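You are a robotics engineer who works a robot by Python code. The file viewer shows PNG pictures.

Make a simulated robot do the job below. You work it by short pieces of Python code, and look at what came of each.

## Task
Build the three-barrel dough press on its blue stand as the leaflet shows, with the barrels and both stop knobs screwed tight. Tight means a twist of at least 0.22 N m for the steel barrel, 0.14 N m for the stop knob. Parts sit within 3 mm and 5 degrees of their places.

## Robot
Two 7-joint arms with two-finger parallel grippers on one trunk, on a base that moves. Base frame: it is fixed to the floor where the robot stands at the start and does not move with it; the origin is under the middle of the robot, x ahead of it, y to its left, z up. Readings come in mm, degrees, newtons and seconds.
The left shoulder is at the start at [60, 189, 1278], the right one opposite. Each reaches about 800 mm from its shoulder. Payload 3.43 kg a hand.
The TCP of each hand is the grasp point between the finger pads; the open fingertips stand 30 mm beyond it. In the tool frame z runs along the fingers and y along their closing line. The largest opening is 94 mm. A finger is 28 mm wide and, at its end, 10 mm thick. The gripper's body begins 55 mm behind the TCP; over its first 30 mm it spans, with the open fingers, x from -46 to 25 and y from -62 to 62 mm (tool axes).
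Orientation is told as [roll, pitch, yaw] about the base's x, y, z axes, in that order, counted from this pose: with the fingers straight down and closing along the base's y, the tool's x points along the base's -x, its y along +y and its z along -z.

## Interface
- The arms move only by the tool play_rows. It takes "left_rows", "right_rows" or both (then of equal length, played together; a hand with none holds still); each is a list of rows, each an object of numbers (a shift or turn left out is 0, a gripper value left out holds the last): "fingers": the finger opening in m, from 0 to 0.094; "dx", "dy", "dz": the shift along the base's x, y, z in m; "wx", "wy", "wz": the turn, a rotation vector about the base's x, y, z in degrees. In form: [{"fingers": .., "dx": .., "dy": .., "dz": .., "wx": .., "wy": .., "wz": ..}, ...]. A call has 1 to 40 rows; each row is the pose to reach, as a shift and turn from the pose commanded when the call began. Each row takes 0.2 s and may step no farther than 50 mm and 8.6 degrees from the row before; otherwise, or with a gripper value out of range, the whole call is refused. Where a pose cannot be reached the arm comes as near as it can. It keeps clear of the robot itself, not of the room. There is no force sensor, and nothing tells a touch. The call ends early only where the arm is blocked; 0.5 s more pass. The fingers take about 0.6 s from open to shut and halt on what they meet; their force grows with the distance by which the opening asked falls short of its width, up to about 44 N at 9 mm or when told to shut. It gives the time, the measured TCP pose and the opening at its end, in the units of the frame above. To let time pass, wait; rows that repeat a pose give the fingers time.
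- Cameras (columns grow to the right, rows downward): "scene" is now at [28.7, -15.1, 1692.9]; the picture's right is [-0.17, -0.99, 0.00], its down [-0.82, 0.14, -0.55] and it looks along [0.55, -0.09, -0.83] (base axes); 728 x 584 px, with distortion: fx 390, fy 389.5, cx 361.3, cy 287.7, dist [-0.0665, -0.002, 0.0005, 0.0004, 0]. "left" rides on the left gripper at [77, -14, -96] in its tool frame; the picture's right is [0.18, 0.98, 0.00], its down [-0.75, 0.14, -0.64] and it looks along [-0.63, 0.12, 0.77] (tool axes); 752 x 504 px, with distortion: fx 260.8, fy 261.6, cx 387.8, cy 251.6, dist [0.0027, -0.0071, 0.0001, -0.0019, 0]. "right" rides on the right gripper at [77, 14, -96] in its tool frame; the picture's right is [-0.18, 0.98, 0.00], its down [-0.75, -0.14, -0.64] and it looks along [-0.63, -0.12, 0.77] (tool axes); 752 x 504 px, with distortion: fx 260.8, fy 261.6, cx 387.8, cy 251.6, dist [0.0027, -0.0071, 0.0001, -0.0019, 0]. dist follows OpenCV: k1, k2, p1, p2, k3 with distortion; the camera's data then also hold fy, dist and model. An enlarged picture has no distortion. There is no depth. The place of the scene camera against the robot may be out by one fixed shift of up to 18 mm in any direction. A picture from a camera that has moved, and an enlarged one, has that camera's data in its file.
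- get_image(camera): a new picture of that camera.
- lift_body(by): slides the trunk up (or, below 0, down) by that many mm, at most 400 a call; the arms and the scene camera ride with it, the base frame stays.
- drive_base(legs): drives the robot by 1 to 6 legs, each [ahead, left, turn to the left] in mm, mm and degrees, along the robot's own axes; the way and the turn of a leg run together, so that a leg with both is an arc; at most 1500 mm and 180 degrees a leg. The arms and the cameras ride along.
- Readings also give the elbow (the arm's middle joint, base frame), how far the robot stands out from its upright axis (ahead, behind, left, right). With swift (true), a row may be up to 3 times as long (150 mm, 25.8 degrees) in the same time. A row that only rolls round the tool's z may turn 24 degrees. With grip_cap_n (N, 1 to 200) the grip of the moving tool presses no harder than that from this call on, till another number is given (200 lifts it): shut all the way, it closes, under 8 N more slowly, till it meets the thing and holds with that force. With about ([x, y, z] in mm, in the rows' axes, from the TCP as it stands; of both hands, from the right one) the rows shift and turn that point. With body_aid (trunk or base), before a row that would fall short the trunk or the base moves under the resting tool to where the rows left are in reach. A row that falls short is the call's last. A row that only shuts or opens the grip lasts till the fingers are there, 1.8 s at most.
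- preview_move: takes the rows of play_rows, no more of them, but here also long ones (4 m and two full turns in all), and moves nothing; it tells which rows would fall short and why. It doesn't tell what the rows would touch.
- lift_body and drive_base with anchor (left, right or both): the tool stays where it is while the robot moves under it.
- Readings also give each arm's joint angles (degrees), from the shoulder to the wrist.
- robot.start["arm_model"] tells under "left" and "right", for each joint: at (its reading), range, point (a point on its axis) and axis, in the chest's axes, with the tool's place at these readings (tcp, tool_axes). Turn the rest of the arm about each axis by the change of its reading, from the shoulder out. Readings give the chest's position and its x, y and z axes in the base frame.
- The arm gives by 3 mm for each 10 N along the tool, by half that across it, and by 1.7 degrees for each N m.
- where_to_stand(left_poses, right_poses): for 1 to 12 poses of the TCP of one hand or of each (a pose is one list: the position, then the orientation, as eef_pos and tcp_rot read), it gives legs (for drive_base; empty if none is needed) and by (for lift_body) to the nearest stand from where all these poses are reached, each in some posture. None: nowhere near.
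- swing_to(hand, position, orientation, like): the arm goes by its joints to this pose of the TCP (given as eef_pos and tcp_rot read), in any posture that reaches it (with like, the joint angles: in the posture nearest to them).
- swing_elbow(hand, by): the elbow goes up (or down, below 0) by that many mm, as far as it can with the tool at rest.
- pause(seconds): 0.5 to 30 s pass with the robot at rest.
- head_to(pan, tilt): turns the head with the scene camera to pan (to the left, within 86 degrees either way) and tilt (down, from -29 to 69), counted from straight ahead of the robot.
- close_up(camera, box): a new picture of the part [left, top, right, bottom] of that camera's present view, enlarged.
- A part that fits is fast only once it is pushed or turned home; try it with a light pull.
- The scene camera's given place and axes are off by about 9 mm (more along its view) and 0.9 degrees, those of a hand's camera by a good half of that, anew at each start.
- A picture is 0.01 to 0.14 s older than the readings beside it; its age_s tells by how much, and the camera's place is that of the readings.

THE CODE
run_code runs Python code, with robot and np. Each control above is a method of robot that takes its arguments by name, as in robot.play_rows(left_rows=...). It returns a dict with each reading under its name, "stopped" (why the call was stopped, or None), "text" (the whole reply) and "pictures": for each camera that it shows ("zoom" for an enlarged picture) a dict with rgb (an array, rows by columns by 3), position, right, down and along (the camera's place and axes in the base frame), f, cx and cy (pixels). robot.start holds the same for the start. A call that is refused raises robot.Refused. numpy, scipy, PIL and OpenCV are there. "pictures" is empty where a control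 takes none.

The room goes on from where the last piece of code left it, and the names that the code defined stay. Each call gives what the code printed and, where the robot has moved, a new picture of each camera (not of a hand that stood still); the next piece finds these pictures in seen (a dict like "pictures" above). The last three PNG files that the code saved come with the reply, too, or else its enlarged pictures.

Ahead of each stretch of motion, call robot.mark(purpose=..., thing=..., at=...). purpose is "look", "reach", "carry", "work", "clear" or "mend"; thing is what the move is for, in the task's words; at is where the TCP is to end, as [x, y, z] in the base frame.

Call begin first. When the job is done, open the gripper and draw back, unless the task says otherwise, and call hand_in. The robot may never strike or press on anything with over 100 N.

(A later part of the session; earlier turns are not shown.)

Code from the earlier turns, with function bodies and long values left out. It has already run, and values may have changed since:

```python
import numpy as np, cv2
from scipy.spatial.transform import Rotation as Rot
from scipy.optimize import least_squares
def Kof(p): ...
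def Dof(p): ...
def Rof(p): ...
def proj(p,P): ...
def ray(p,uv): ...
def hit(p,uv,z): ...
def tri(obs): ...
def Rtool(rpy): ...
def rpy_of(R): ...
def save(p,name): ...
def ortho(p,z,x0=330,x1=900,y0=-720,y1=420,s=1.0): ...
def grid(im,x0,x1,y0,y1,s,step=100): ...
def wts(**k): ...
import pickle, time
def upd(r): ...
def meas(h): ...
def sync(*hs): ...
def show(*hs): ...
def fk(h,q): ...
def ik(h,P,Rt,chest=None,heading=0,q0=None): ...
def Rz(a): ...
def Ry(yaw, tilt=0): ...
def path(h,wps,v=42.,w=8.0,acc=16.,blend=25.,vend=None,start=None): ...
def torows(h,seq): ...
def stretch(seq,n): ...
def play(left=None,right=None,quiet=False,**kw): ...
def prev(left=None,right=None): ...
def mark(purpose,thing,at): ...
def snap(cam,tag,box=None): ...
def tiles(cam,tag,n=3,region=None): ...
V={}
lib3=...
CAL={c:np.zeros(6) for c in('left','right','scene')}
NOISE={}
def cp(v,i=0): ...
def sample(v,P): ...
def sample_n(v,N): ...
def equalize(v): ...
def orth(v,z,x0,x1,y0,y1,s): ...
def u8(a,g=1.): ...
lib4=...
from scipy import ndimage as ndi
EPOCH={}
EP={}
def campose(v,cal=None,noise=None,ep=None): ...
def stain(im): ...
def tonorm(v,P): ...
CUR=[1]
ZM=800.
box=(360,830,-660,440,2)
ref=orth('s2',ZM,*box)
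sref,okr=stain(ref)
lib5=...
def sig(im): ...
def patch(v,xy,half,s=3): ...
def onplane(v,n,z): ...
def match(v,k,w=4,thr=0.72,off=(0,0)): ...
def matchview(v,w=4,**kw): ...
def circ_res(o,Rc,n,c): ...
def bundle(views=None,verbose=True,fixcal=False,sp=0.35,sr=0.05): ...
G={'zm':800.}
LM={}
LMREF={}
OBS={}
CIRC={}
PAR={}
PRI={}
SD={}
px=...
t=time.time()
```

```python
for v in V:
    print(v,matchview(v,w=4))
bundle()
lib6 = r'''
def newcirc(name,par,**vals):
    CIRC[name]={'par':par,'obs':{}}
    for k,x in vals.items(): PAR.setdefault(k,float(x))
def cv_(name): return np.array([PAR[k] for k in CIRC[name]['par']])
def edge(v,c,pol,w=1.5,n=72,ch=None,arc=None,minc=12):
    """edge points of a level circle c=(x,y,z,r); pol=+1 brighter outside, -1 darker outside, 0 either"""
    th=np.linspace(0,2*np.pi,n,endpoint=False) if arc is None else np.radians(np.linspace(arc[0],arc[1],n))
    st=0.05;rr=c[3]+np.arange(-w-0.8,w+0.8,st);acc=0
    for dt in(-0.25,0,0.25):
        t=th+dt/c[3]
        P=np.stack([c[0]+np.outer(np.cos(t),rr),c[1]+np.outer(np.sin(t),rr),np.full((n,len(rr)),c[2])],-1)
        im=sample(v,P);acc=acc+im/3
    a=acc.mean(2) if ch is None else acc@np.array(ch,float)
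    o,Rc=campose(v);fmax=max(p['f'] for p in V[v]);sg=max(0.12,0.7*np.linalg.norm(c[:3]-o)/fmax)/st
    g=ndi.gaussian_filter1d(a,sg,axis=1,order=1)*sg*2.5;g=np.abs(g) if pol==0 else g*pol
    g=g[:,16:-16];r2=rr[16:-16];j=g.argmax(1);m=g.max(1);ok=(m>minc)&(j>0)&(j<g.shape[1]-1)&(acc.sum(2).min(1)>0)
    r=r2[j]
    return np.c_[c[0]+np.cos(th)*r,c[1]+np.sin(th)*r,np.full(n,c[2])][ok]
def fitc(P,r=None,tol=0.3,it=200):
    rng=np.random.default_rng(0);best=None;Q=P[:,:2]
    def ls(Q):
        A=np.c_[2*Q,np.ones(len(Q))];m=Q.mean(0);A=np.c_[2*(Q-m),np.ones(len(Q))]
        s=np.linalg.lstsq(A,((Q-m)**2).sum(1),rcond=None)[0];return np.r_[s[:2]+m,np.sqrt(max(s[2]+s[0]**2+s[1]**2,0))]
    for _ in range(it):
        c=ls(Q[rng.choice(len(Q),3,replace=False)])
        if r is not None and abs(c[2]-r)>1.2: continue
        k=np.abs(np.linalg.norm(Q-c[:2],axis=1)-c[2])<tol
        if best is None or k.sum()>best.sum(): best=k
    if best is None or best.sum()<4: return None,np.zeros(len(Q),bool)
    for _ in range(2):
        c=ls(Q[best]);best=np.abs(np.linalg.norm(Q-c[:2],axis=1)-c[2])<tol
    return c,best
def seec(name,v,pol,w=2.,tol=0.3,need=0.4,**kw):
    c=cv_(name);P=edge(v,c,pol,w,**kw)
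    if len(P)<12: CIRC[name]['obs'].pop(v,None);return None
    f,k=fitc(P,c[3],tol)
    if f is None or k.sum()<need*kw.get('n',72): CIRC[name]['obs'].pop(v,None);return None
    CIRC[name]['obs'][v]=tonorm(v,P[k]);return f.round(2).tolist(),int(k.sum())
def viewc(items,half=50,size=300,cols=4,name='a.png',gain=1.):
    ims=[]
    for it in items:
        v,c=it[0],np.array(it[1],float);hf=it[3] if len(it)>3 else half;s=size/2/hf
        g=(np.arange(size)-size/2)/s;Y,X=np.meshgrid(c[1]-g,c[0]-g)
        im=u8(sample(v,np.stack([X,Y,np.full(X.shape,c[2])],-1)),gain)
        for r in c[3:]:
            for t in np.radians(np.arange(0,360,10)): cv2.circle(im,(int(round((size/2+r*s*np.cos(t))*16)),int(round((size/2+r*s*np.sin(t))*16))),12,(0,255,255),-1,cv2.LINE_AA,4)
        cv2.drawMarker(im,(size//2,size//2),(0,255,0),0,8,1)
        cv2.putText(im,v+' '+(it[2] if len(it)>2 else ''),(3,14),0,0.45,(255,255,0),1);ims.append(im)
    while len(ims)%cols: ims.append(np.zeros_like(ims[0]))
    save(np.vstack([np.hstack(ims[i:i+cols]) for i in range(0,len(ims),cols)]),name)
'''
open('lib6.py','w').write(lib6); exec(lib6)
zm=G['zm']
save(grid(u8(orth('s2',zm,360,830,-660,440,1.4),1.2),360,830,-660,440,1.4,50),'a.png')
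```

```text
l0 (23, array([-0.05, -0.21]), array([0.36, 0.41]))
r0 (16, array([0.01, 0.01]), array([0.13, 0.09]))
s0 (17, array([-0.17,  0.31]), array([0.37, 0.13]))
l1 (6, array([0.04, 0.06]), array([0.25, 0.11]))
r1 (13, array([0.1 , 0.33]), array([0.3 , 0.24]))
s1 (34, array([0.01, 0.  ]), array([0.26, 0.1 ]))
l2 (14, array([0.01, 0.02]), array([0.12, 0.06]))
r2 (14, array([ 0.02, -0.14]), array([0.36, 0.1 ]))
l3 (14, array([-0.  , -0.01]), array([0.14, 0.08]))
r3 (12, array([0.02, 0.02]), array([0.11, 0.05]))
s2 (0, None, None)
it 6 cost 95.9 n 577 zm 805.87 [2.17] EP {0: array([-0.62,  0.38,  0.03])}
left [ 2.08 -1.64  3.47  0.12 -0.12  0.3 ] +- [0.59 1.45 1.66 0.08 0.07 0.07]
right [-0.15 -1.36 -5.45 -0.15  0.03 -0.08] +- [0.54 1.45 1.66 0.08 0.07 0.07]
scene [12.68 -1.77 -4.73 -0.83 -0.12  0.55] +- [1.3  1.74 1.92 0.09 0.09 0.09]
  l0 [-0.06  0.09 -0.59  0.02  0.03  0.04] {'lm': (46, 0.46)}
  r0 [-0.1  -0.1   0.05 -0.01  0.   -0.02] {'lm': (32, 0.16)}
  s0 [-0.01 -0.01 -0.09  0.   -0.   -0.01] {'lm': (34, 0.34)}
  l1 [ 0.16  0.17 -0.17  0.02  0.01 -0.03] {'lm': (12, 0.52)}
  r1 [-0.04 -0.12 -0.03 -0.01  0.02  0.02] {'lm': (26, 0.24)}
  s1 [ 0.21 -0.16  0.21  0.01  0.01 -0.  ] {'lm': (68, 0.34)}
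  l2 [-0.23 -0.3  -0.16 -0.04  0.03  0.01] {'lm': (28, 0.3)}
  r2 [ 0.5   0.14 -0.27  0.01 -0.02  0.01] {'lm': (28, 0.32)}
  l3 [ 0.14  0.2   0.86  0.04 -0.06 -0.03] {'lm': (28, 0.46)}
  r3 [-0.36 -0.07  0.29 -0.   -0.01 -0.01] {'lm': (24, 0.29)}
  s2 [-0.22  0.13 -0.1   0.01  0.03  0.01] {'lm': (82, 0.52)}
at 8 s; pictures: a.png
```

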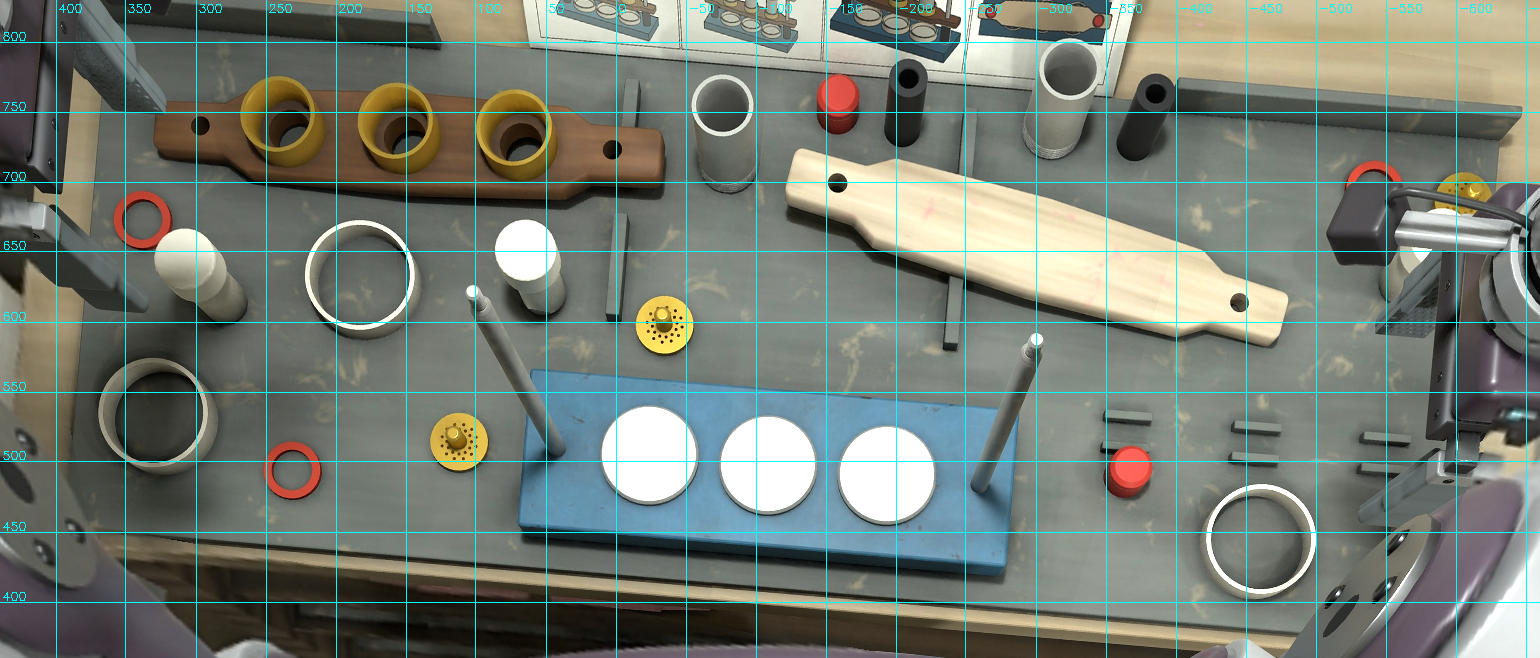

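```python
def lift(v,c,z):
    o,_=campose(v);k=(o[2]-z)/(o[2]-c[2]);return np.r_[o[:2]+(np.array(c[:2])-o[:2])*k,z,c[3]*k]
def score(v,c,pol,ch=None):
    th=np.linspace(0,2*np.pi,60,endpoint=False);rr=c[3]+np.array([-.7,.7])
    im=sample(v,np.stack([c[0]+np.outer(np.cos(th),rr),c[1]+np.outer(np.sin(th),rr),np.full((60,2),c[2])],-1))
    a=im.mean(2) if ch is None else im@np.array(ch,float)
    d=(a[:,1]-a[:,0])*pol;d[(im.sum(2)==0).any(1)]=0
    return np.clip(d,-25,25).mean()
def findc(v,colrow,rpx,pol,others,hs,ch=None,s=1.4):
    c=np.array([830-colrow[1]/s,440-colrow[0]/s,G['zm'],rpx/s])
    for w in (2.5,1.0):
        f,k=fitc(edge(v,c,pol,w,ch=ch),None,0.35);c=np.r_[f[:2],c[2],f[2]]
    sc_=[sum(score(o,lift(v,c,G['zm']+h),pol,ch) for o in others) for h in hs]
    h=hs[int(np.argmax(sc_))];return lift(v,c,G['zm']+h),int(k.sum()),round(max(sc_),1)
red=[1,-1,0];yel=[.5,.5,-1]
Ls=['l0','l1','l2','l3'];Rs=['r0','r1','r2','r3']
spec={'rB':((360,274),55,-1,Ls,(8,25),None),'rC':((1260,538),55,-1,Rs,(8,25),None),'rA':((153,412),55,-1,Ls,(8,25),None),
 'dL':((649,453),47,-1,['l0','r0'],(20,45),None),'dM':((768,464),47,-1,['l0','r0'],(20,45),None),'dR':((887,473),47,-1,['l0','r0'],(20,45),None),
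 'g1':((292,469),28,-1,Ls,(0,8),red),'g2':((142,219),28,-1,Ls,(0,8),red),'d1':((459,441),29,-1,Ls+['r0'],(0,8),yel),
 'p1':((526,250),30,-1,['l0'],(40,90),None),'p2':((184,259),30,-1,Ls,(40,90),None),
 'b2':((1069,69),29,-1,['l0'],(40,90),None),'b1':((722,105),30,-1,['s1'],(40,90),None),
 'sockL':((278,113),37,-1,Ls,(20,50),yel),'sockM':((395,120),37,-1,Ls,(20,50),yel),'sockR':((514,126),37,-1,['l0'],(20,50),yel),
 'hL':((200,126),10,1,Ls,(8,25),None),'hR':((612,149),10,1,['l0'],(8,25),None),'bhR':((1239,302),10,1,Rs,(8,25),None),
 's2':((1155,93),9,1,['l0','r1'],(30,70),None)}
F={}
for n,(cr,rp,pol,oth,hr,ch) in spec.items():
    try:
        c,k,s_=findc('s2',cr,rp,pol,oth,np.arange(hr[0],hr[1],.5),ch);F[n]=c;print(n,c,'h',round(c[2]-G['zm'],1),k,s_)
    except Exception as e: print(n,'fail',e)
```

```text
rB [626.92 178.45 818.37  38.56] h 12.5 72 75.0
rC [ 441.09 -455.31  818.87   38.51] h 13.0 72 91.6
rA [529.08 322.39 820.87  38.38] h 15.0 71 87.0
dL [492.23 -27.92 840.37  32.13] h 34.5 72 17.8
dM [ 486.15 -109.28  838.37   32.16] h 32.5 72 50.0
dR [ 478.97 -190.92  838.87   32.16] h 33.0 72 49.8
g1 [493.82 230.93 807.87  20.29] h 2.0 65 87.9
g2 [670.47 335.94 810.87  20.23] h 5.0 60 67.5
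d1 [513.39 111.34 809.37  20.47] h 3.5 72 75.3
p1 [620.43  51.69 859.37  20.4 ] h 53.5 71 25.0
p2 [614.17 278.69 859.87  20.48] h 54.0 52 91.0
b2 [ 736.52 -310.25  865.87   20.42] h 60.0 58 20.2
b1 [714.6  -80.01 862.87  20.52] h 57.0 72 25.0
sockL [726.28 226.79 837.87  26.  ] h 32.0 49 77.5
sockM [718.2  144.32 842.87  25.93] h 37.0 52 66.5
sockR [711.02  63.01 846.37  25.54] h 40.5 49 24.6
hL [730.77 289.75 819.87   6.62] h 14.0 72 100.0
hR [706.97  -1.3  830.37   6.68] h 24.5 72 25.0
bhR [ 604.26 -438.05  824.37    6.61] h 18.5 72 77.3
s2 [ 728.09 -370.1   854.87    6.6 ] h 49.0 69 24.8
at 8 s; pictures: none, as the robot has not moved
```

```python
def obj(name,x,y,rims):
    PAR.setdefault(name+'x',float(x));PAR.setdefault(name+'y',float(y))
    for suf,zk,rk,pol,ch in rims:
        CIRC[name+suf]={'par':[name+'x',name+'y',zk,rk],'obs':{},'pol':pol,'ch':ch}
zm=G['zm']
PAR.update(ringz=zm+13,ringR=38.5,ringr=34.8,discz=zm+33,discR=32.15,gz=zm+3,gR=20.3,gr=14.,dz=zm+2.5,dR=20.5,pz=zm+54,pR=20.4,bz=zm+58,bR=20.5,br=17.5,
           sockz=zm+33,sockR=26.,sockr=22.,carz=zm+16,holer=6.6,barz=zm+17,spz=zm+49,spr=6.6)
for n in 'ABC': obj('r'+n,*F['r'+n][:2],[('o','ringz','ringR',-1,None),('i','ringz','ringr',1,None)])
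for n in 'LMR': obj('disc'+n,*lift('s2',F['d'+n],PAR['discz'])[:2],[('','discz','discR',-1,None)])
for n in '12': obj('g'+n,*F['g'+n][:2],[('o','gz','gR',-1,red)])
obj('g3',685,-540,[('o','gz','gR',-1,red)])
obj('d1',*F['d1'][:2],[('','dz','dR',-1,yel)]);obj('d2',597,-35,[('','dz','dR',-1,yel)]);obj('d3',678,-603,[('','dz','dR',-1,yel)])
for n in '12': obj('p'+n,*F['p'+n][:2],[('','pz','pR',-1,None)])
obj('p3',620,-558,[('','pz','pR',-1,None)])
for n in '12': obj('b'+n,*F['b'+n][:2],[('o','bz','bR',-1,None),('i','bz','br',1,None)])
obj('b3',447,-570,[('o','bz','bR',-1,None),('i','bz','br',1,None)])
for n in 'LMR': obj('sock'+n,*lift('s2',F['sock'+n],PAR['sockz'])[:2],[('o','sockz','sockR',-1,[1,1,0]),('i','sockz','sockr',1,[1,1,0])])
for n in 'LR': obj('h'+n,*lift('s2',F['h'+n],PAR['carz'])[:2],[('','carz','holer',1,None)])
obj('bhR',*F['bhR'][:2],[('','barz','holer',1,None)]);obj('bhL',688,-157,[('','barz','holer',1,None)])
obj('sp2',*F['s2'][:2],[('','spz','spr',1,None)]);obj('sp1',742,-203,[('','spz','spr',1,None)])
items=[]
for n,vs in [('rAo','s2 l1 l3 r0'),('rCo','s2 r0 r1 r3'),('discM','s2 s1 l0 r0'),('sockLo','s2 l0 l2 l3'),('p3','s1 r1 r2 r3'),('b3o','r0 r2 r3 s2')]:
    for v in vs.split(): items.append((v,cv_(n),n,cv_(n)[3]+12))
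viewc(items,cols=6,size=260)
```

```text
at 8 s; pictures: a.png
```

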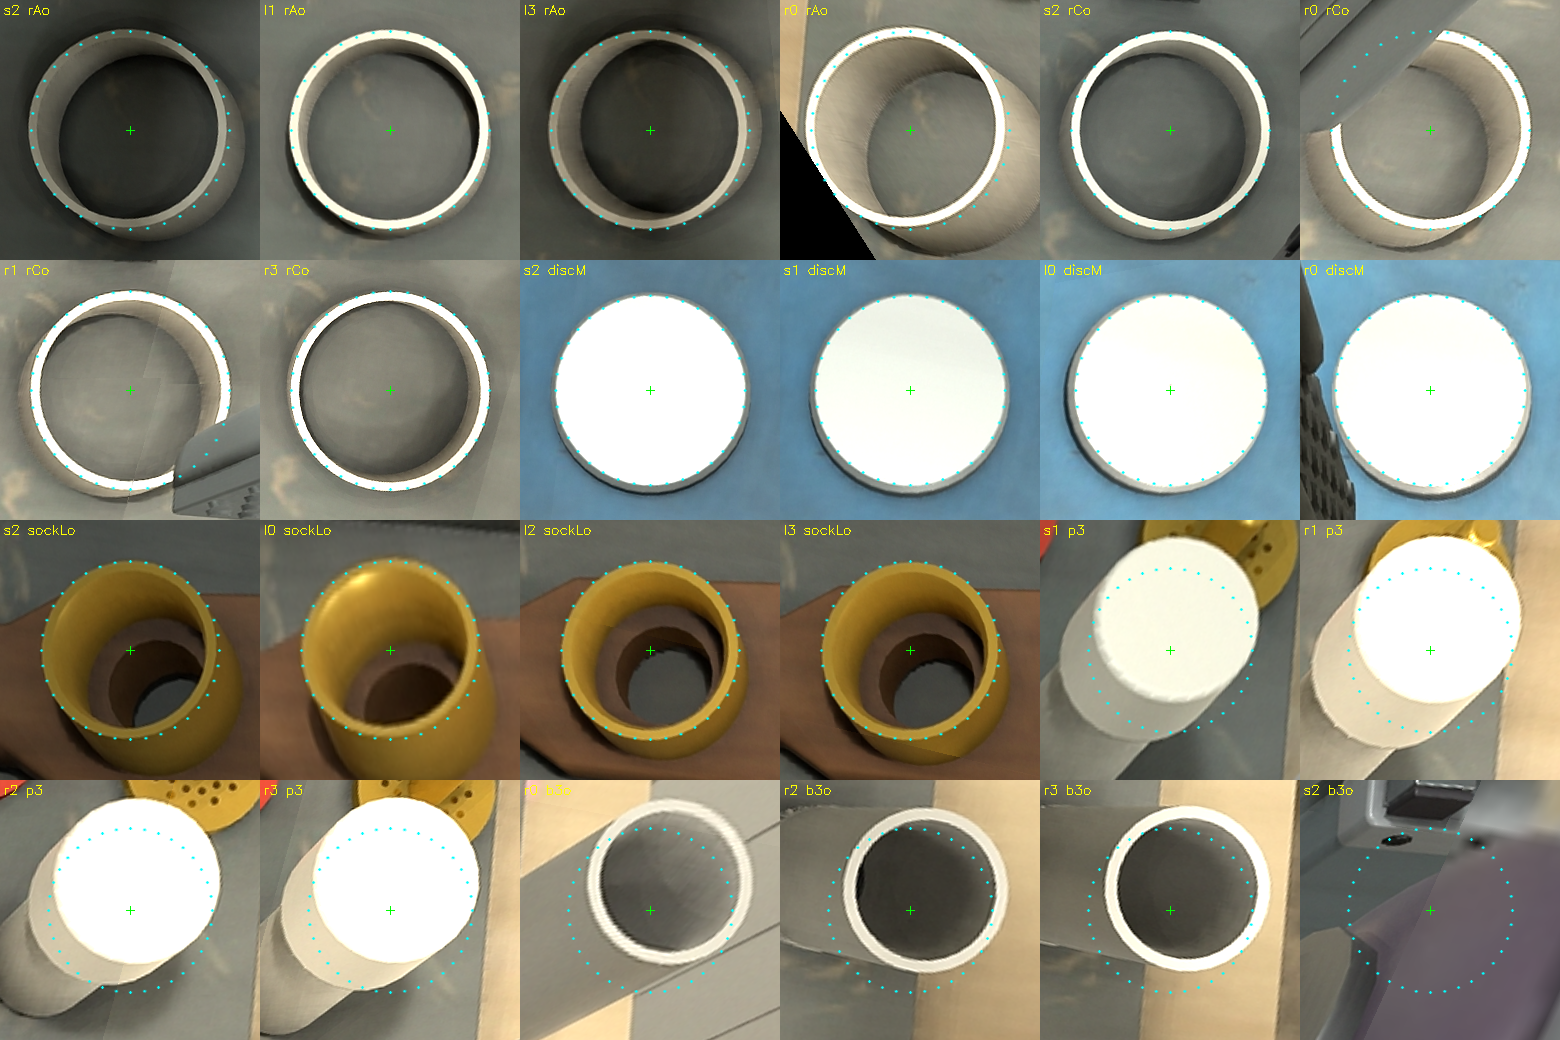

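```python
PAR.update(p3x=627.5,p3y=-559.5,b3x=452.5,b3y=-574,ringr=35.3,ringz=zm+14)
def seeall(vs,names=None,w=1.6,need=0.5,quiet=True):
    for v in vs:
        got=[]
        for n in names or CIRC:
            c=CIRC[n];p=cv_(n);o,Rc=campose(v);q=(p[:3]-o)@Rc
            if q[2]<20 or np.abs(q[:2]/q[2]).max()>1.5 or c.get('gone'): continue
            r=seec(n,v,c['pol'],w,ch=c['ch'],need=need)
            if r: got.append(n)
            if not quiet: print(v,n,r)
        print(v,got)
viewc([(v,cv_(n),n,cv_(n)[3]+12) for n,v in [('g3o','r3'),('d2','s2'),('d3','r2'),('bhL','s2'),('sp1','s2'),('sp2','s2')]],cols=6,size=260)
seeall(V,w=2.2)
bundle()
print({k:round(float(x),2) for k,x in PAR.items()})
```

```text
l0 ['rAo', 'rAi', 'rBo', 'rBi', 'discL', 'discM', 'discR', 'g1o', 'd1', 'p1', 'p2', 'b2o', 'b2i', 'sockLo', 'sockMo', 'hL', 'bhR', 'sp2']
r0 ['rAo', 'rAi', 'rBo', 'rBi', 'rCo', 'rCi', 'discM', 'discR', 'g1o', 'd1', 'p2', 'b3o', 'b3i', 'hL']
s0 ['rAo', 'rAi', 'rCo', 'rCi', 'discL', 'discM', 'discR', 'g1o', 'g2o', 'd1', 'd2', 'p1', 'p2', 'b1o', 'b1i', 'b2o', 'b2i', 'sockMo', 'sockRo', 'sockRi', 'hR']
l1 ['rAo', 'rAi', 'g1o', 'g2o', 'p2', 'hL']
r1 ['rCo', 'rCi', 'p3', 'bhR']
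s1 ['rAo', 'rAi', 'rBo', 'rBi', 'rCo', 'rCi', 'discL', 'discM', 'discR', 'g1o', 'g2o', 'd1', 'd2', 'p1', 'p2', 'p3', 'b1o', 'b1i', 'b2o', 'b2i', 'sockLo', 'sockLi', 'sockMo', 'sockMi', 'sockRo', 'sockRi', 'hL', 'hR', 'bhR', 'sp2']
l2 ['rAo', 'rAi', 'rBo', 'rBi', 'g1o', 'g2o', 'd1', 'p2', 'sockLo', 'sockLi', 'sockMo', 'sockMi', 'hL']
r2 ['rCo', 'rCi', 'p3', 'b3o', 'b3i', 'bhR']
l3 ['rAo', 'rAi', 'rBo', 'rBi', 'g1o', 'p2', 'sockLo', 'sockLi', 'sockMo', 'sockMi', 'hL']
r3 ['rCo', 'rCi', 'p3', 'b3o', 'b3i', 'bhR']
s2 ['rAo', 'rAi', 'rBo', 'rBi', 'rCo', 'rCi', 'discL', 'discM', 'discR', 'g1o', 'g2o', 'd1', 'd2', 'p1', 'p2', 'b1o', 'b1i', 'b2o', 'b2i', 'sockLo', 'sockLi', 'sockMo', 'sockMi', 'sockRo', 'sockRi', 'hL', 'hR', 'bhR', 'bhL', 'sp2']
it 6 cost 388.1 n 10649 zm 806.2 [2.12] EP {0: array([-0.39,  0.28,  0.02])}
left [ 1.99 -1.91  3.13  0.07 -0.1   0.3 ] +- [0.44 1.38 1.62 0.05 0.06 0.06]
right [ 0.   -1.73 -5.67 -0.18  0.04 -0.11] +- [0.39 1.38 1.61 0.06 0.06 0.06]
scene [13.47 -2.07 -4.44 -0.82 -0.16  0.55] +- [0.76 1.39 1.87 0.07 0.07 0.08]
  l0 [-0.07  0.13 -0.94 -0.    0.02  0.05] {'lm': (46, 0.45), 'c': (990, 0.19)}
  r0 [-0.14 -0.1   0.11 -0.01 -0.02 -0.04] {'lm': (32, 0.24), 'c': (873, 0.11)}
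  s0 [ 0.16 -0.21  0.14  0.03  0.03  0.  ] {'lm': (34, 0.38), 'c': (1270, 0.14)}
  l1 [ 0.21  0.28 -0.24  0.03  0.03 -0.05] {'lm': (12, 0.32), 'c': (391, 0.12)}
  r1 [-0.08 -0.18 -0.02 -0.01  0.02  0.04] {'lm': (26, 0.23), 'c': (250, 0.12)}
  s1 [ 0.17 -0.29  0.23  0.03  0.03  0.01] {'lm': (68, 0.32), 'c': (1927, 0.15)}
  l2 [-0.18 -0.37 -0.15 -0.04  0.04  0.01] {'lm': (28, 0.3), 'c': (833, 0.19)}
  r2 [ 0.7   0.13 -0.41  0.02 -0.    0.03] {'lm': (28, 0.27), 'c': (427, 0.11)}
  l3 [ 0.08  0.15  1.28  0.03 -0.06 -0.03] {'lm': (28, 0.36), 'c': (673, 0.19)}
  r3 [-0.51 -0.03  0.36  0.01 -0.03 -0.03] {'lm': (24, 0.28), 'c': (426, 0.1)}
  s2 [-0.33  0.47 -0.35  0.01  0.03  0.01] {'lm': (82, 0.51), 'c': (1935, 0.21)}
{'ringz': 820.13, 'ringR': 38.46, 'ringr': 35.15, 'discz': 839.06, 'discR': 32.29, 'gz': 808.95, 'gR': 20.34, 'gr': 14.0, 'dz': 809.93, 'dR': 20.51, 'pz': 861.17, 'pR': 20.38, 'bz': 866.03, 'bR': 20.42, 'br': 17.47, 'sockz': 842.54, 'sockR': 25.7, 'sockr': 22.89, 'carz': 821.53, 'holer': 6.65, 'barz': 821.96, 'spz': 855.41, 'spr': 6.55, 'rAx': 529.44, 'rAy': 322.89, 'rBx': 626.08, 'rBy': 177.85, 'rCx': 440.97, 'rCy': -454.56, 'discLx': 492.96, 'discLy': -27.68, 'discMx': 486.04, 'discMy': -109.24, 'discRx': 479.12, 'discRy': -190.82, 'g1x': 493.42, 'g1y': 230.28, 'g2x': 671.63, 'g2y': 337.16, 'g3x': 685.0, 'g3y': -540.0, 'd1x': 513.36, 'd1y': 111.21, 'd2x': 596.44, 'd2y': -34.74, 'd3x': 678.0, 'd3y': -603.0, 'p1x': 619.58, 'p1y': 51.32, 'p2x': 613.6, 'p2y': 278.05, 'p3x': 626.98, 'p3y': -558.3, 'b1x': 712.58, 'b1y': -80.03, 'b2x': 736.57, 'b2y': -309.97, 'b3x': 452.7, 'b3y': -572.36, 'sockLx': 723.66, 'sockLy': 225.49, 'sockMx': 718.67, 'sockMy': 144.74, 'sockRx': 714.23, 'sockRy': 63.72, 'hLx': 729.71, 'hLy': 289.07, 'hRx': 714.05, 'hRy': -0.81, 'bhRx': 605.68, 'bhRy':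 -438.7, 'bhLx': 689.48, 'bhLy': -157.4, 'sp2x': 727.89, 'sp2y': -369.62, 'sp1x': 742.0, 'sp1y': -203.0}
at 8 s; pictures: a.png
```

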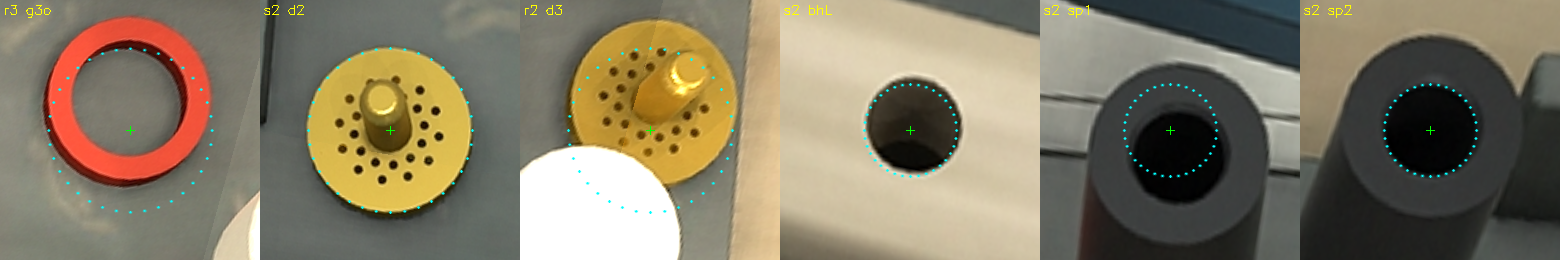

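```python
PAR.update(g3x=692.3,g3y=-539.5,d3x=685,d3y=-604,sp1x=738,sp1y=-204)
seeall(['r1','r2','r3','s1','s2'],['g3o','d3','sp1'],w=2)
def toolpose(v):
    """true tool pose of a view, after the fitted noise"""
    p=V[v][0];h=p['cam'];n=NOISE.get(v,np.zeros(6))
    P=np.array(p['st'][h+'_eef_pos'],float)+n[:3];Rt=Rot.from_rotvec(n[3:],degrees=True).as_matrix()@Rtool(p['st'][h+'_tcp_rot'])
    e=EP.get(EPOCH.get(v,CUR[0]))
    if e is not None:
        Re=Rz(e[2]);c=np.array([500.,-100,0]);P=c+Re@(P-c)+np.array([e[0],e[1],0]);Rt=Re@Rt
    return P,Rt
for v in V:
    if v[0]!='s':
        p=V[v][0];h=p['cam'];P=np.array(p['st'][h+'_eef_pos']);Rt=Rtool(p['st'][h+'_tcp_rot'])
        print(v,Rt.T@(p['position']-P),Rot.from_matrix(Rt.T@Rof(p)).as_rotvec(degrees=True))
def fingerview(v,boxes,name):
    h=V[v][0]['cam'];ims=[]
    for b in boxes:
        V[v].append(snap(h,v,b));p=cp(v,len(V[v])-1);im=u8(p['rgb'],1.3);P,Rt=toolpose(v);w=V[v][0]['st'][h+'_width']/2
        for s in(-1,1):
            pts=np.array([[14,s*w,10],[14,s*w,30],[-14,s*w,30],[-14,s*w,10],[-14,s*w,30],[-14,s*(w+10),30],[14,s*(w+10),30],[14,s*w,30]])
            uv=proj(p,P+pts@Rt.T);cv2.polylines(im,[(uv*16).astype(np.int32)],False,(0,255,0),1,cv2.LINE_AA,4)
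        ims.append(im)
    equalize(v);save(np.hstack(ims),name)
fingerview('l3',[[215,160,365,260],[420,190,570,290]],'a.png')
fingerview('r3',[[215,190,365,290],[420,160,570,260]],'b.png')
```

```text
r1 ['g3o']
r2 ['g3o', 'd3']
r3 ['g3o', 'd3']
s1 ['g3o', 'd3', 'sp1']
s2 ['sp1']
l0 [ 76.99 -14.77 -96.17] [-33.24 -27.68  76.09]
r0 [ 78.07  16.   -97.66] [-29.08 -34.88  96.  ]
l1 [ 77.25 -12.91 -96.42] [-33.13 -27.67  75.82]
r1 [ 76.98  14.69 -98.06] [-28.94 -34.75  96.24]
l2 [ 76.65 -14.69 -94.14] [-33.49 -27.55  75.8 ]
r2 [ 76.41  13.51 -97.16] [-28.89 -34.76  96.17]
l3 [ 76.31 -13.44 -94.  ] [-33.25 -27.52  75.93]
r3 [ 77.66  15.28 -96.64] [-28.81 -34.95  96.08]
at 8 s; pictures: a.png, b.png
```

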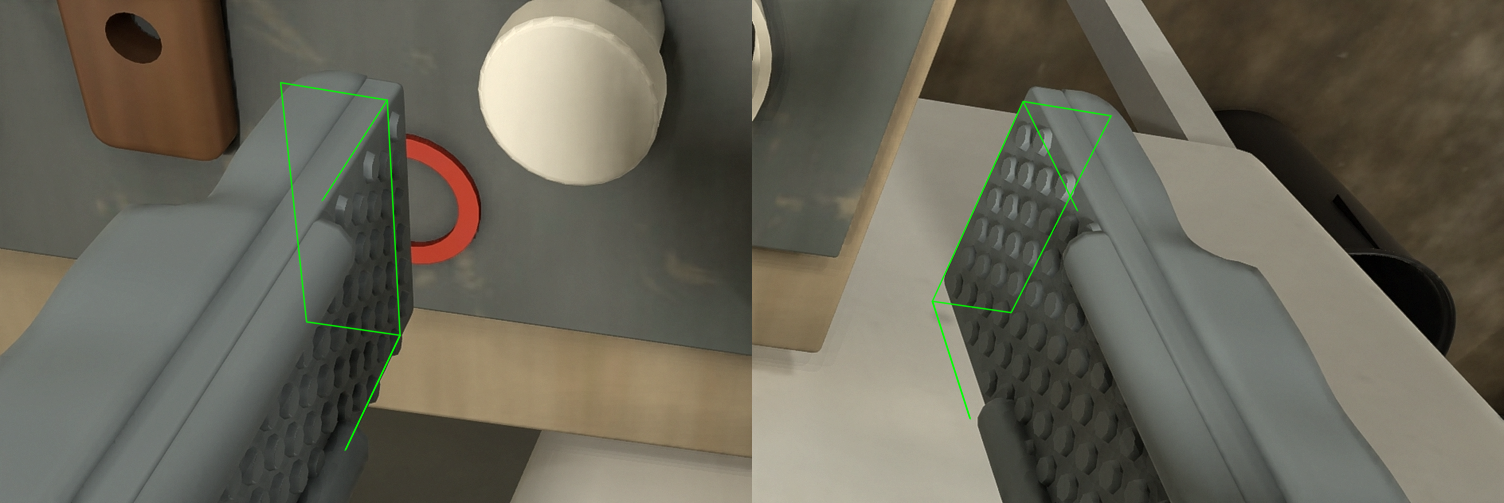

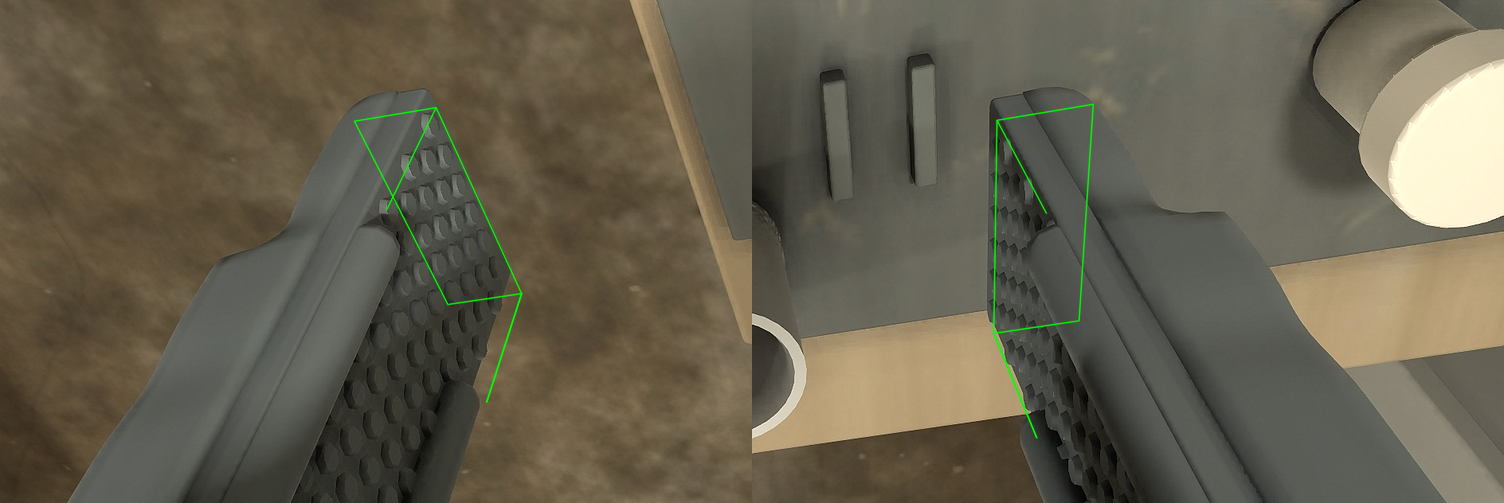

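```python
MOUNT={}
def mounts():
    for h in('left','right'):
        ps=[];rs=[];seen_=set()
        for v in V:
            p=V[v][0]
            if p['cam']!=h: continue
            P=np.array(p['st'][h+'_eef_pos']);Rt=Rtool(p['st'][h+'_tcp_rot'])
            if tuple(P) in seen_: continue
            seen_.add(tuple(P));ps.append(Rt.T@(p['position']-P));rs.append(Rt.T@Rof(p))
        n=len(ps);nom=np.array([77,-14 if h=='left' else 14,-96.])
        MOUNT[h]=((np.sum(ps,0)/0.8**2+nom/0.29**2)/(n/0.8**2+1/0.29**2),Rot.from_matrix(np.array(rs)).mean().as_matrix())
mounts();print(MOUNT)
def cam_in_tool(h):
    t,Rm=MOUNT[h];d=CAL[h];return t+Rm@d[:3],Rm@Rot.from_rotvec(d[3:],degrees=True).as_matrix()
def toolpose(v):
    h=V[v][0]['cam'];o,Rc=campose(v);t,Rm=cam_in_tool(h);Rt=Rc@Rm.T;return o-Rt@t,Rt
def nrm(p,uv): return (np.array(uv,float)-[p['cx'],p['cy']])/p['f']
for v in('l3','r3'):
    ims=[]
    for p,pts in zip(V[v][-2:],{'l3':[[(404,83),(412,325)],[(276,88),(193,283)]],'r3':[[(431,90),(513,272)],[(239,99),(237,320)]]}[v]):
        for u in pts:
            c=cv2.resize(u8(p['rgb'][u[1]-30:u[1]+30,u[0]-30:u[0]+30],1.5),None,fx=6,fy=6,interpolation=cv2.INTER_CUBIC);cv2.drawMarker(c,(183,183),(0,255,0),0,10,1);ims.append(c)
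    save(np.hstack(ims),v+'.png')
```

```text
{'left': (array([ 76.93, -13.98, -95.72]), array([[ 0.18, -0.75, -0.63],
       [ 0.98,  0.14,  0.12],
       [-0.  , -0.64,  0.77]])), 'right': (array([ 77.1 ,  14.3 , -96.48]), array([[-0.19, -0.75, -0.63],
       [ 0.98, -0.14, -0.12],
       [-0.  , -0.64,  0.77]]))}
at 8 s; pictures: l3.png, r3.png
```

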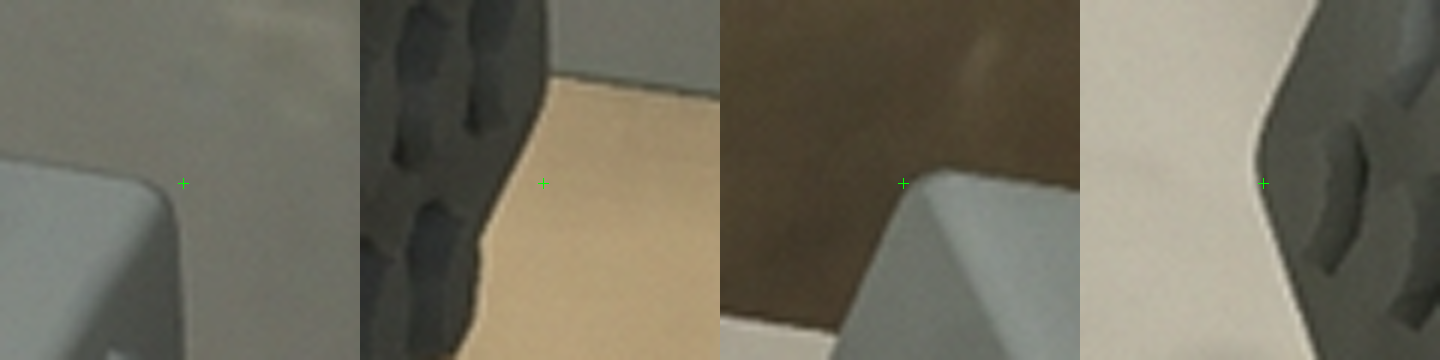

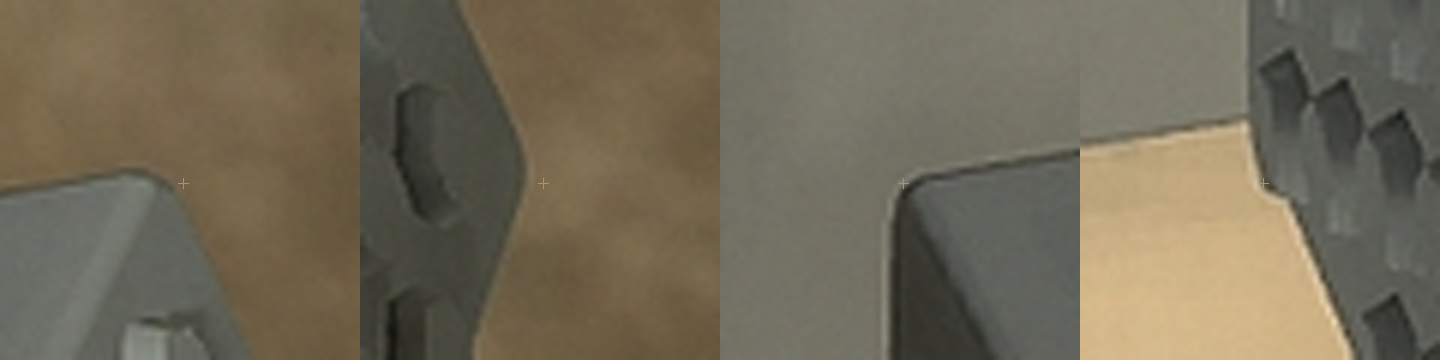

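```python
FC={'l3':[[(402.2,82.8),(413,310.7)],[(278.5,85.3),(190.8,278.8)]],'r3':[[(427.7,87),(510.8,269)],[(237.7,98.8),(234.8,313)]]}
for v in FC:
    h=V[v][0]['cam'];t,Rm=cam_in_tool(h)
    N=np.array([nrm(p,u) for p,pts in zip(V[v][-2:],FC[v]) for u in pts])
    for g in (47,48):
        def f(x):
            P=np.array([[x[3],-g,30],[-x[3],-g,30],[x[3],g,30],[-x[3],g,30]]);c=(P-x[:3])@Rm
            return ((c[:,:2]/c[:,2:]-N)*1304).ravel()
        s=least_squares(f,np.r_[t,14]);print(v,g,'now',t,'from fingers',s.x,s.fun)
```

```text
l3 47 now [ 76.76 -11.92 -92.1 ] from fingers [ 74.75 -12.3  -92.21  13.48] [ 0.05  0.35 -0.14  0.13  0.19 -0.33 -0.12 -0.2 ]
l3 48 now [ 76.76 -11.92 -92.1 ] from fingers [ 76.34 -12.57 -94.81  13.76] [ 0.05  0.35 -0.14  0.13  0.19 -0.33 -0.12 -0.2 ]
r3 47 now [ 81.97  15.22 -99.72] from fingers [  80.01   16.29 -100.72   13.64] [-0.45  0.98  1.21  3.48 -0.56 -0.66 -0.03 -3.52]
r3 48 now [ 81.97  15.22 -99.72] from fingers [  81.71   16.64 -103.5    13.93] [-0.45  0.98  1.21  3.48 -0.56 -0.66 -0.03 -3.52]
at 8 s; pictures: none, as the robot has not moved
```

```python
lib5=lib5.replace("        for e in EP: put(x[idx[('e',e)]]/[10,10,.7]","        for h,(tp,ts) in CALPRI.items(): put((MOUNT[h][0]+MOUNT[h][1]@x[idx[('cal',h)]][:3]-tp)/ts,[('cal',h)],('cal',h))\n        for e in EP: put(x[idx[('e',e)]]/[10,10,.7]").replace("sp=0.35,sr=0.05","sp=0.5,sr=0.05")
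open('lib5.py','w').write(lib5); exec(lib5)
CALPRI={'left':(np.array([76.65,-12.6,-95.3]),np.array([.6,.4,.6])),'right':(np.array([82.0,16.6,-104.]),np.array([.6,.8,.8]))}
bundle()
for h in('left','right'): print(h,cam_in_tool(h)[0])
def P_(n): return np.array([PAR[n+'x'],PAR[n+'y']])
print({k:round(float(x),2) for k,x in PAR.items()})
u=(P_('discL')-P_('discR'));u/=np.linalg.norm(u);print('yaw',np.degrees(np.arctan2(-u[0],u[1])))
pL=P_('discM')+145*u;pR=P_('discM')-145*u;print(pL,pR)
def side(v,xy,z0,z1,half=15,s=5,rs=()):
    """view of an upright round thing on the upright plane through its axis that faces the camera"""
    o,_=campose(v);d=np.array(xy)-o[:2];d/=np.linalg.norm(d);t=np.array([d[1],-d[0]])
    A,Z=np.meshgrid(np.arange(-half*s,half*s+1)/s,z1-np.arange(int((z1-z0)*s)+1)/s)
    im=u8(sample(v,np.stack([xy[0]+A*t[0],xy[1]+A*t[1],Z],-1)),1.2)
    for z in range(int(np.ceil(z0/5)*5),int(z1)+1,5):
        r_=int(round((z1-z)*s));cv2.line(im,(0,r_),(8,r_),(0,255,255),1)
        if z%10==0: cv2.putText(im,str(z),(9,r_+4),0,0.35,(0,255,255),1)
    for r in rs:
        for sg in(-1,1):
            c=int(round((half+sg*r)*s));im[::6,c]=(0,255,0)
    im[::6,int(half*s)]=(255,0,0);cv2.putText(im,v,(im.shape[1]-30,12),0,0.45,(255,255,0),1)
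    return im
save(np.hstack([side(v,p,990,1060,s=7,rs=(6,4)) for v,p in(('l0',pL),('r0',pL),('s1',pL),('s2',pL),('s1',pR),('s2',pR))]),'a.png')
save(np.hstack([side(v,p,820,890,s=7,rs=(6,)) for v,p in(('l0',pL),('r0',pL),('s2',pL),('l0',pR),('r0',pR),('s2',pR))]),'b.png')
```

```text
it 3 cost 384.0 n 11221 zm 809.65 [0.69] EP {0: array([-0.2 ,  0.39,  0.02])}
left [ 1.58  0.2   0.54  0.07 -0.11  0.32] +- [0.33 0.45 0.45 0.05 0.06 0.06]
right [ 0.38  0.54 -8.38 -0.17  0.01 -0.1 ] +- [0.4  0.46 0.48 0.05 0.06 0.06]
scene [13.23 -4.09 -7.1  -0.82 -0.14  0.56] +- [0.88 0.92 1.01 0.07 0.07 0.08]
  l0 [ 0.05  0.48 -0.99 -0.01  0.    0.05] {'lm': (46, 0.45), 'c': (990, 0.19)}
  r0 [-0.06 -0.36  0.04  0.   -0.03 -0.04] {'lm': (32, 0.25), 'c': (873, 0.11)}
  s0 [ 0.16 -0.25  0.17  0.03  0.04  0.  ] {'lm': (34, 0.38), 'c': (1270, 0.14)}
  l1 [ 0.15  0.27 -0.27  0.02  0.02 -0.05] {'lm': (12, 0.3), 'c': (391, 0.12)}
  r1 [-0.24 -0.25 -0.02 -0.    0.03  0.05] {'lm': (26, 0.22), 'c': (317, 0.12)}
  s1 [ 0.18 -0.33  0.26  0.03  0.03  0.01] {'lm': (68, 0.32), 'c': (2115, 0.15)}
  l2 [-0.24 -0.49 -0.11 -0.03  0.03  0.01] {'lm': (28, 0.3), 'c': (833, 0.19)}
  r2 [ 0.85  0.16 -0.47  0.03  0.03  0.03] {'lm': (28, 0.23), 'c': (559, 0.1)}
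  l3 [ 0.1   0.12  1.46  0.01 -0.05 -0.03] {'lm': (28, 0.36), 'c': (673, 0.19)}
  r3 [-0.62  0.09  0.35 -0.   -0.06 -0.03] {'lm': (24, 0.23), 'c': (539, 0.11)}
  s2 [-0.34  0.51 -0.37  0.01  0.02  0.01] {'lm': (82, 0.51), 'c': (2001, 0.21)}
left [ 76.73 -12.34 -95.44]
right [  81.9    15.58 -103.25]
{'ringz': 823.6, 'ringR': 38.46, 'ringr': 35.15, 'discz': 842.49, 'discR': 32.29, 'gz': 812.43, 'gR': 20.33, 'gr': 14.0, 'dz': 813.38, 'dR': 20.5, 'pz': 864.61, 'pR': 20.38, 'bz': 869.5, 'bR': 20.42, 'br': 17.46, 'sockz': 846.01, 'sockR': 25.7, 'sockr': 22.89, 'carz': 824.97, 'holer': 6.65, 'barz': 825.36, 'spz': 858.85, 'spr': 6.58, 'rAx': 529.89, 'rAy': 322.81, 'rBx': 626.48, 'rBy': 177.76, 'rCx': 441.2, 'rCy': -454.51, 'discLx': 493.32, 'discLy': -27.68, 'discMx': 486.39, 'discMy': -109.22, 'discRx': 479.44, 'discRy': -190.79, 'g1x': 493.84, 'g1y': 230.23, 'g2x': 672.05, 'g2y': 337.03, 'g3x': 693.45, 'g3y': -539.6, 'd1x': 513.75, 'd1y': 111.18, 'd2x': 596.8, 'd2y': -34.78, 'd3x': 684.33, 'd3y': -602.33, 'p1x': 619.95, 'p1y': 51.27, 'p2x': 614.04, 'p2y': 277.97, 'p3x': 627.18, 'p3y': -558.32, 'b1x': 712.88, 'b1y': -80.1, 'b2x': 736.81, 'b2y': -310.02, 'b3x': 452.89, 'b3y': -572.32, 'sockLx': 724.06, 'sockLy': 225.37, 'sockMx': 719.05, 'sockMy': 144.63, 'sockRx': 714.57, 'sockRy': 63.63, 'hLx': 730.14, 'hLy': 288.94, 'hRx': 714.4, 'hRy': -0.89, 'bhRx': 605.95, 'bhRy': -438.73, 'bhLx': 689.83, 'bhLy': -157.45, 'sp2x': 728.14, 'sp2y': -369.68, 'sp1x': 738.12, 'sp1y': -203.99}
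yaw -4.86350989738339
[498.68  35.25] [ 474.09 -253.7 ]
at 8 s; pictures: a.png, b.png
```

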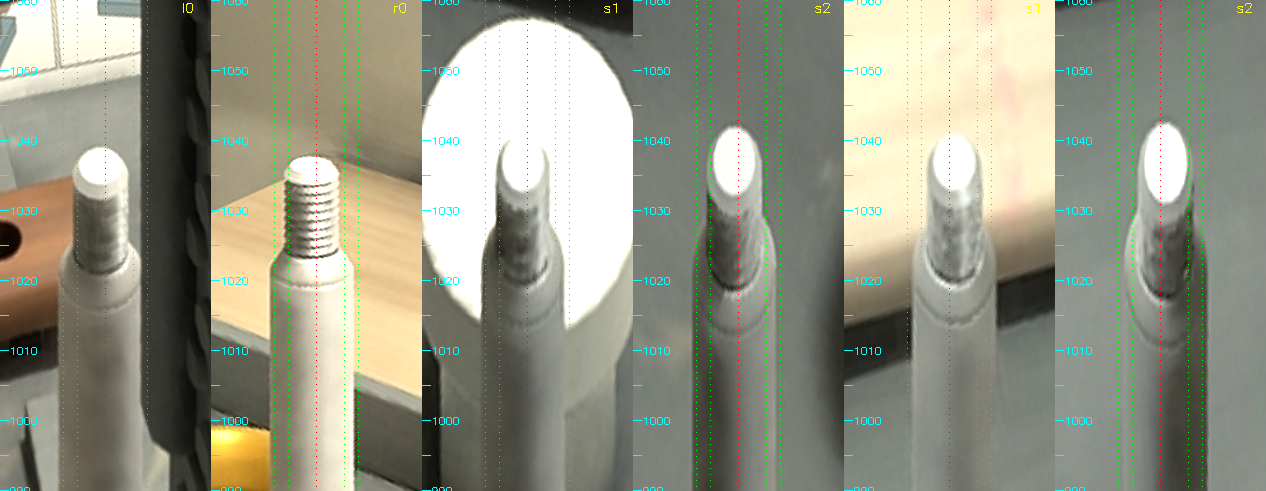

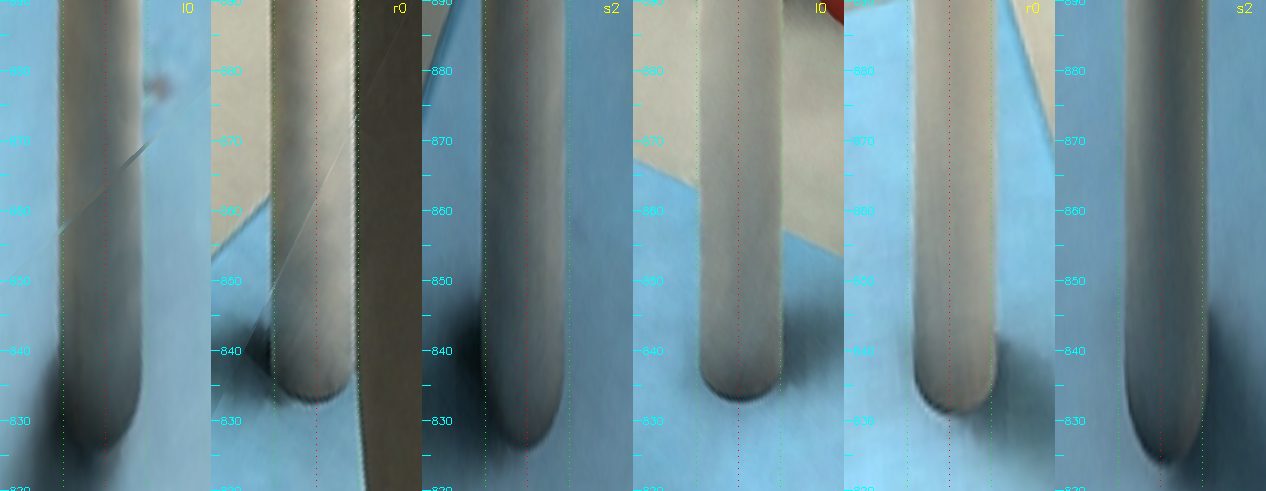

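```python
V['s2']+= [snap('scene','s2',[30,230,180,350]),snap('scene','s2',[465,230,600,350])]; equalize('s2')
Pl,Rl=toolpose('l3');Pr,Rr=toolpose('r3');print(Pl,rpy_of(Rl),Pr,rpy_of(Rr));show()
it=[]
for P in(Pl,Pr):
    for dz in(60,90,120,135):
        it.append(('s2',[P[0],P[1],P[2]+dz,46,57],'dz%d'%dz,110))
viewc(it,cols=4,size=380,gain=1.4)
```

```text
[ 553.34  220.37 1051.44] [-0.02  0.06 84.89] [ 450.93 -459.89 1023.83] [ -0.09  -0.09 -95.04]
left meas [ 553.8  219.7 1051.8] [0.0, 0.0, 84.9] w 94.0 | err [0. 0. 0.] [0. 0. 0.] | q [22.7, 19.8, 17.3, 106.3, 0.1, 36.6, 62.2]
right meas [ 450.8 -460.5 1023.3] [0.0, -0.1, -95.0] w 94.3 | err [0. 0. 0.] [0. 0. 0.] | q [34.2, 3.0, 36.9, 114.1, 0.0, 25.9, 60.8]
at 8 s; pictures: a.png
```

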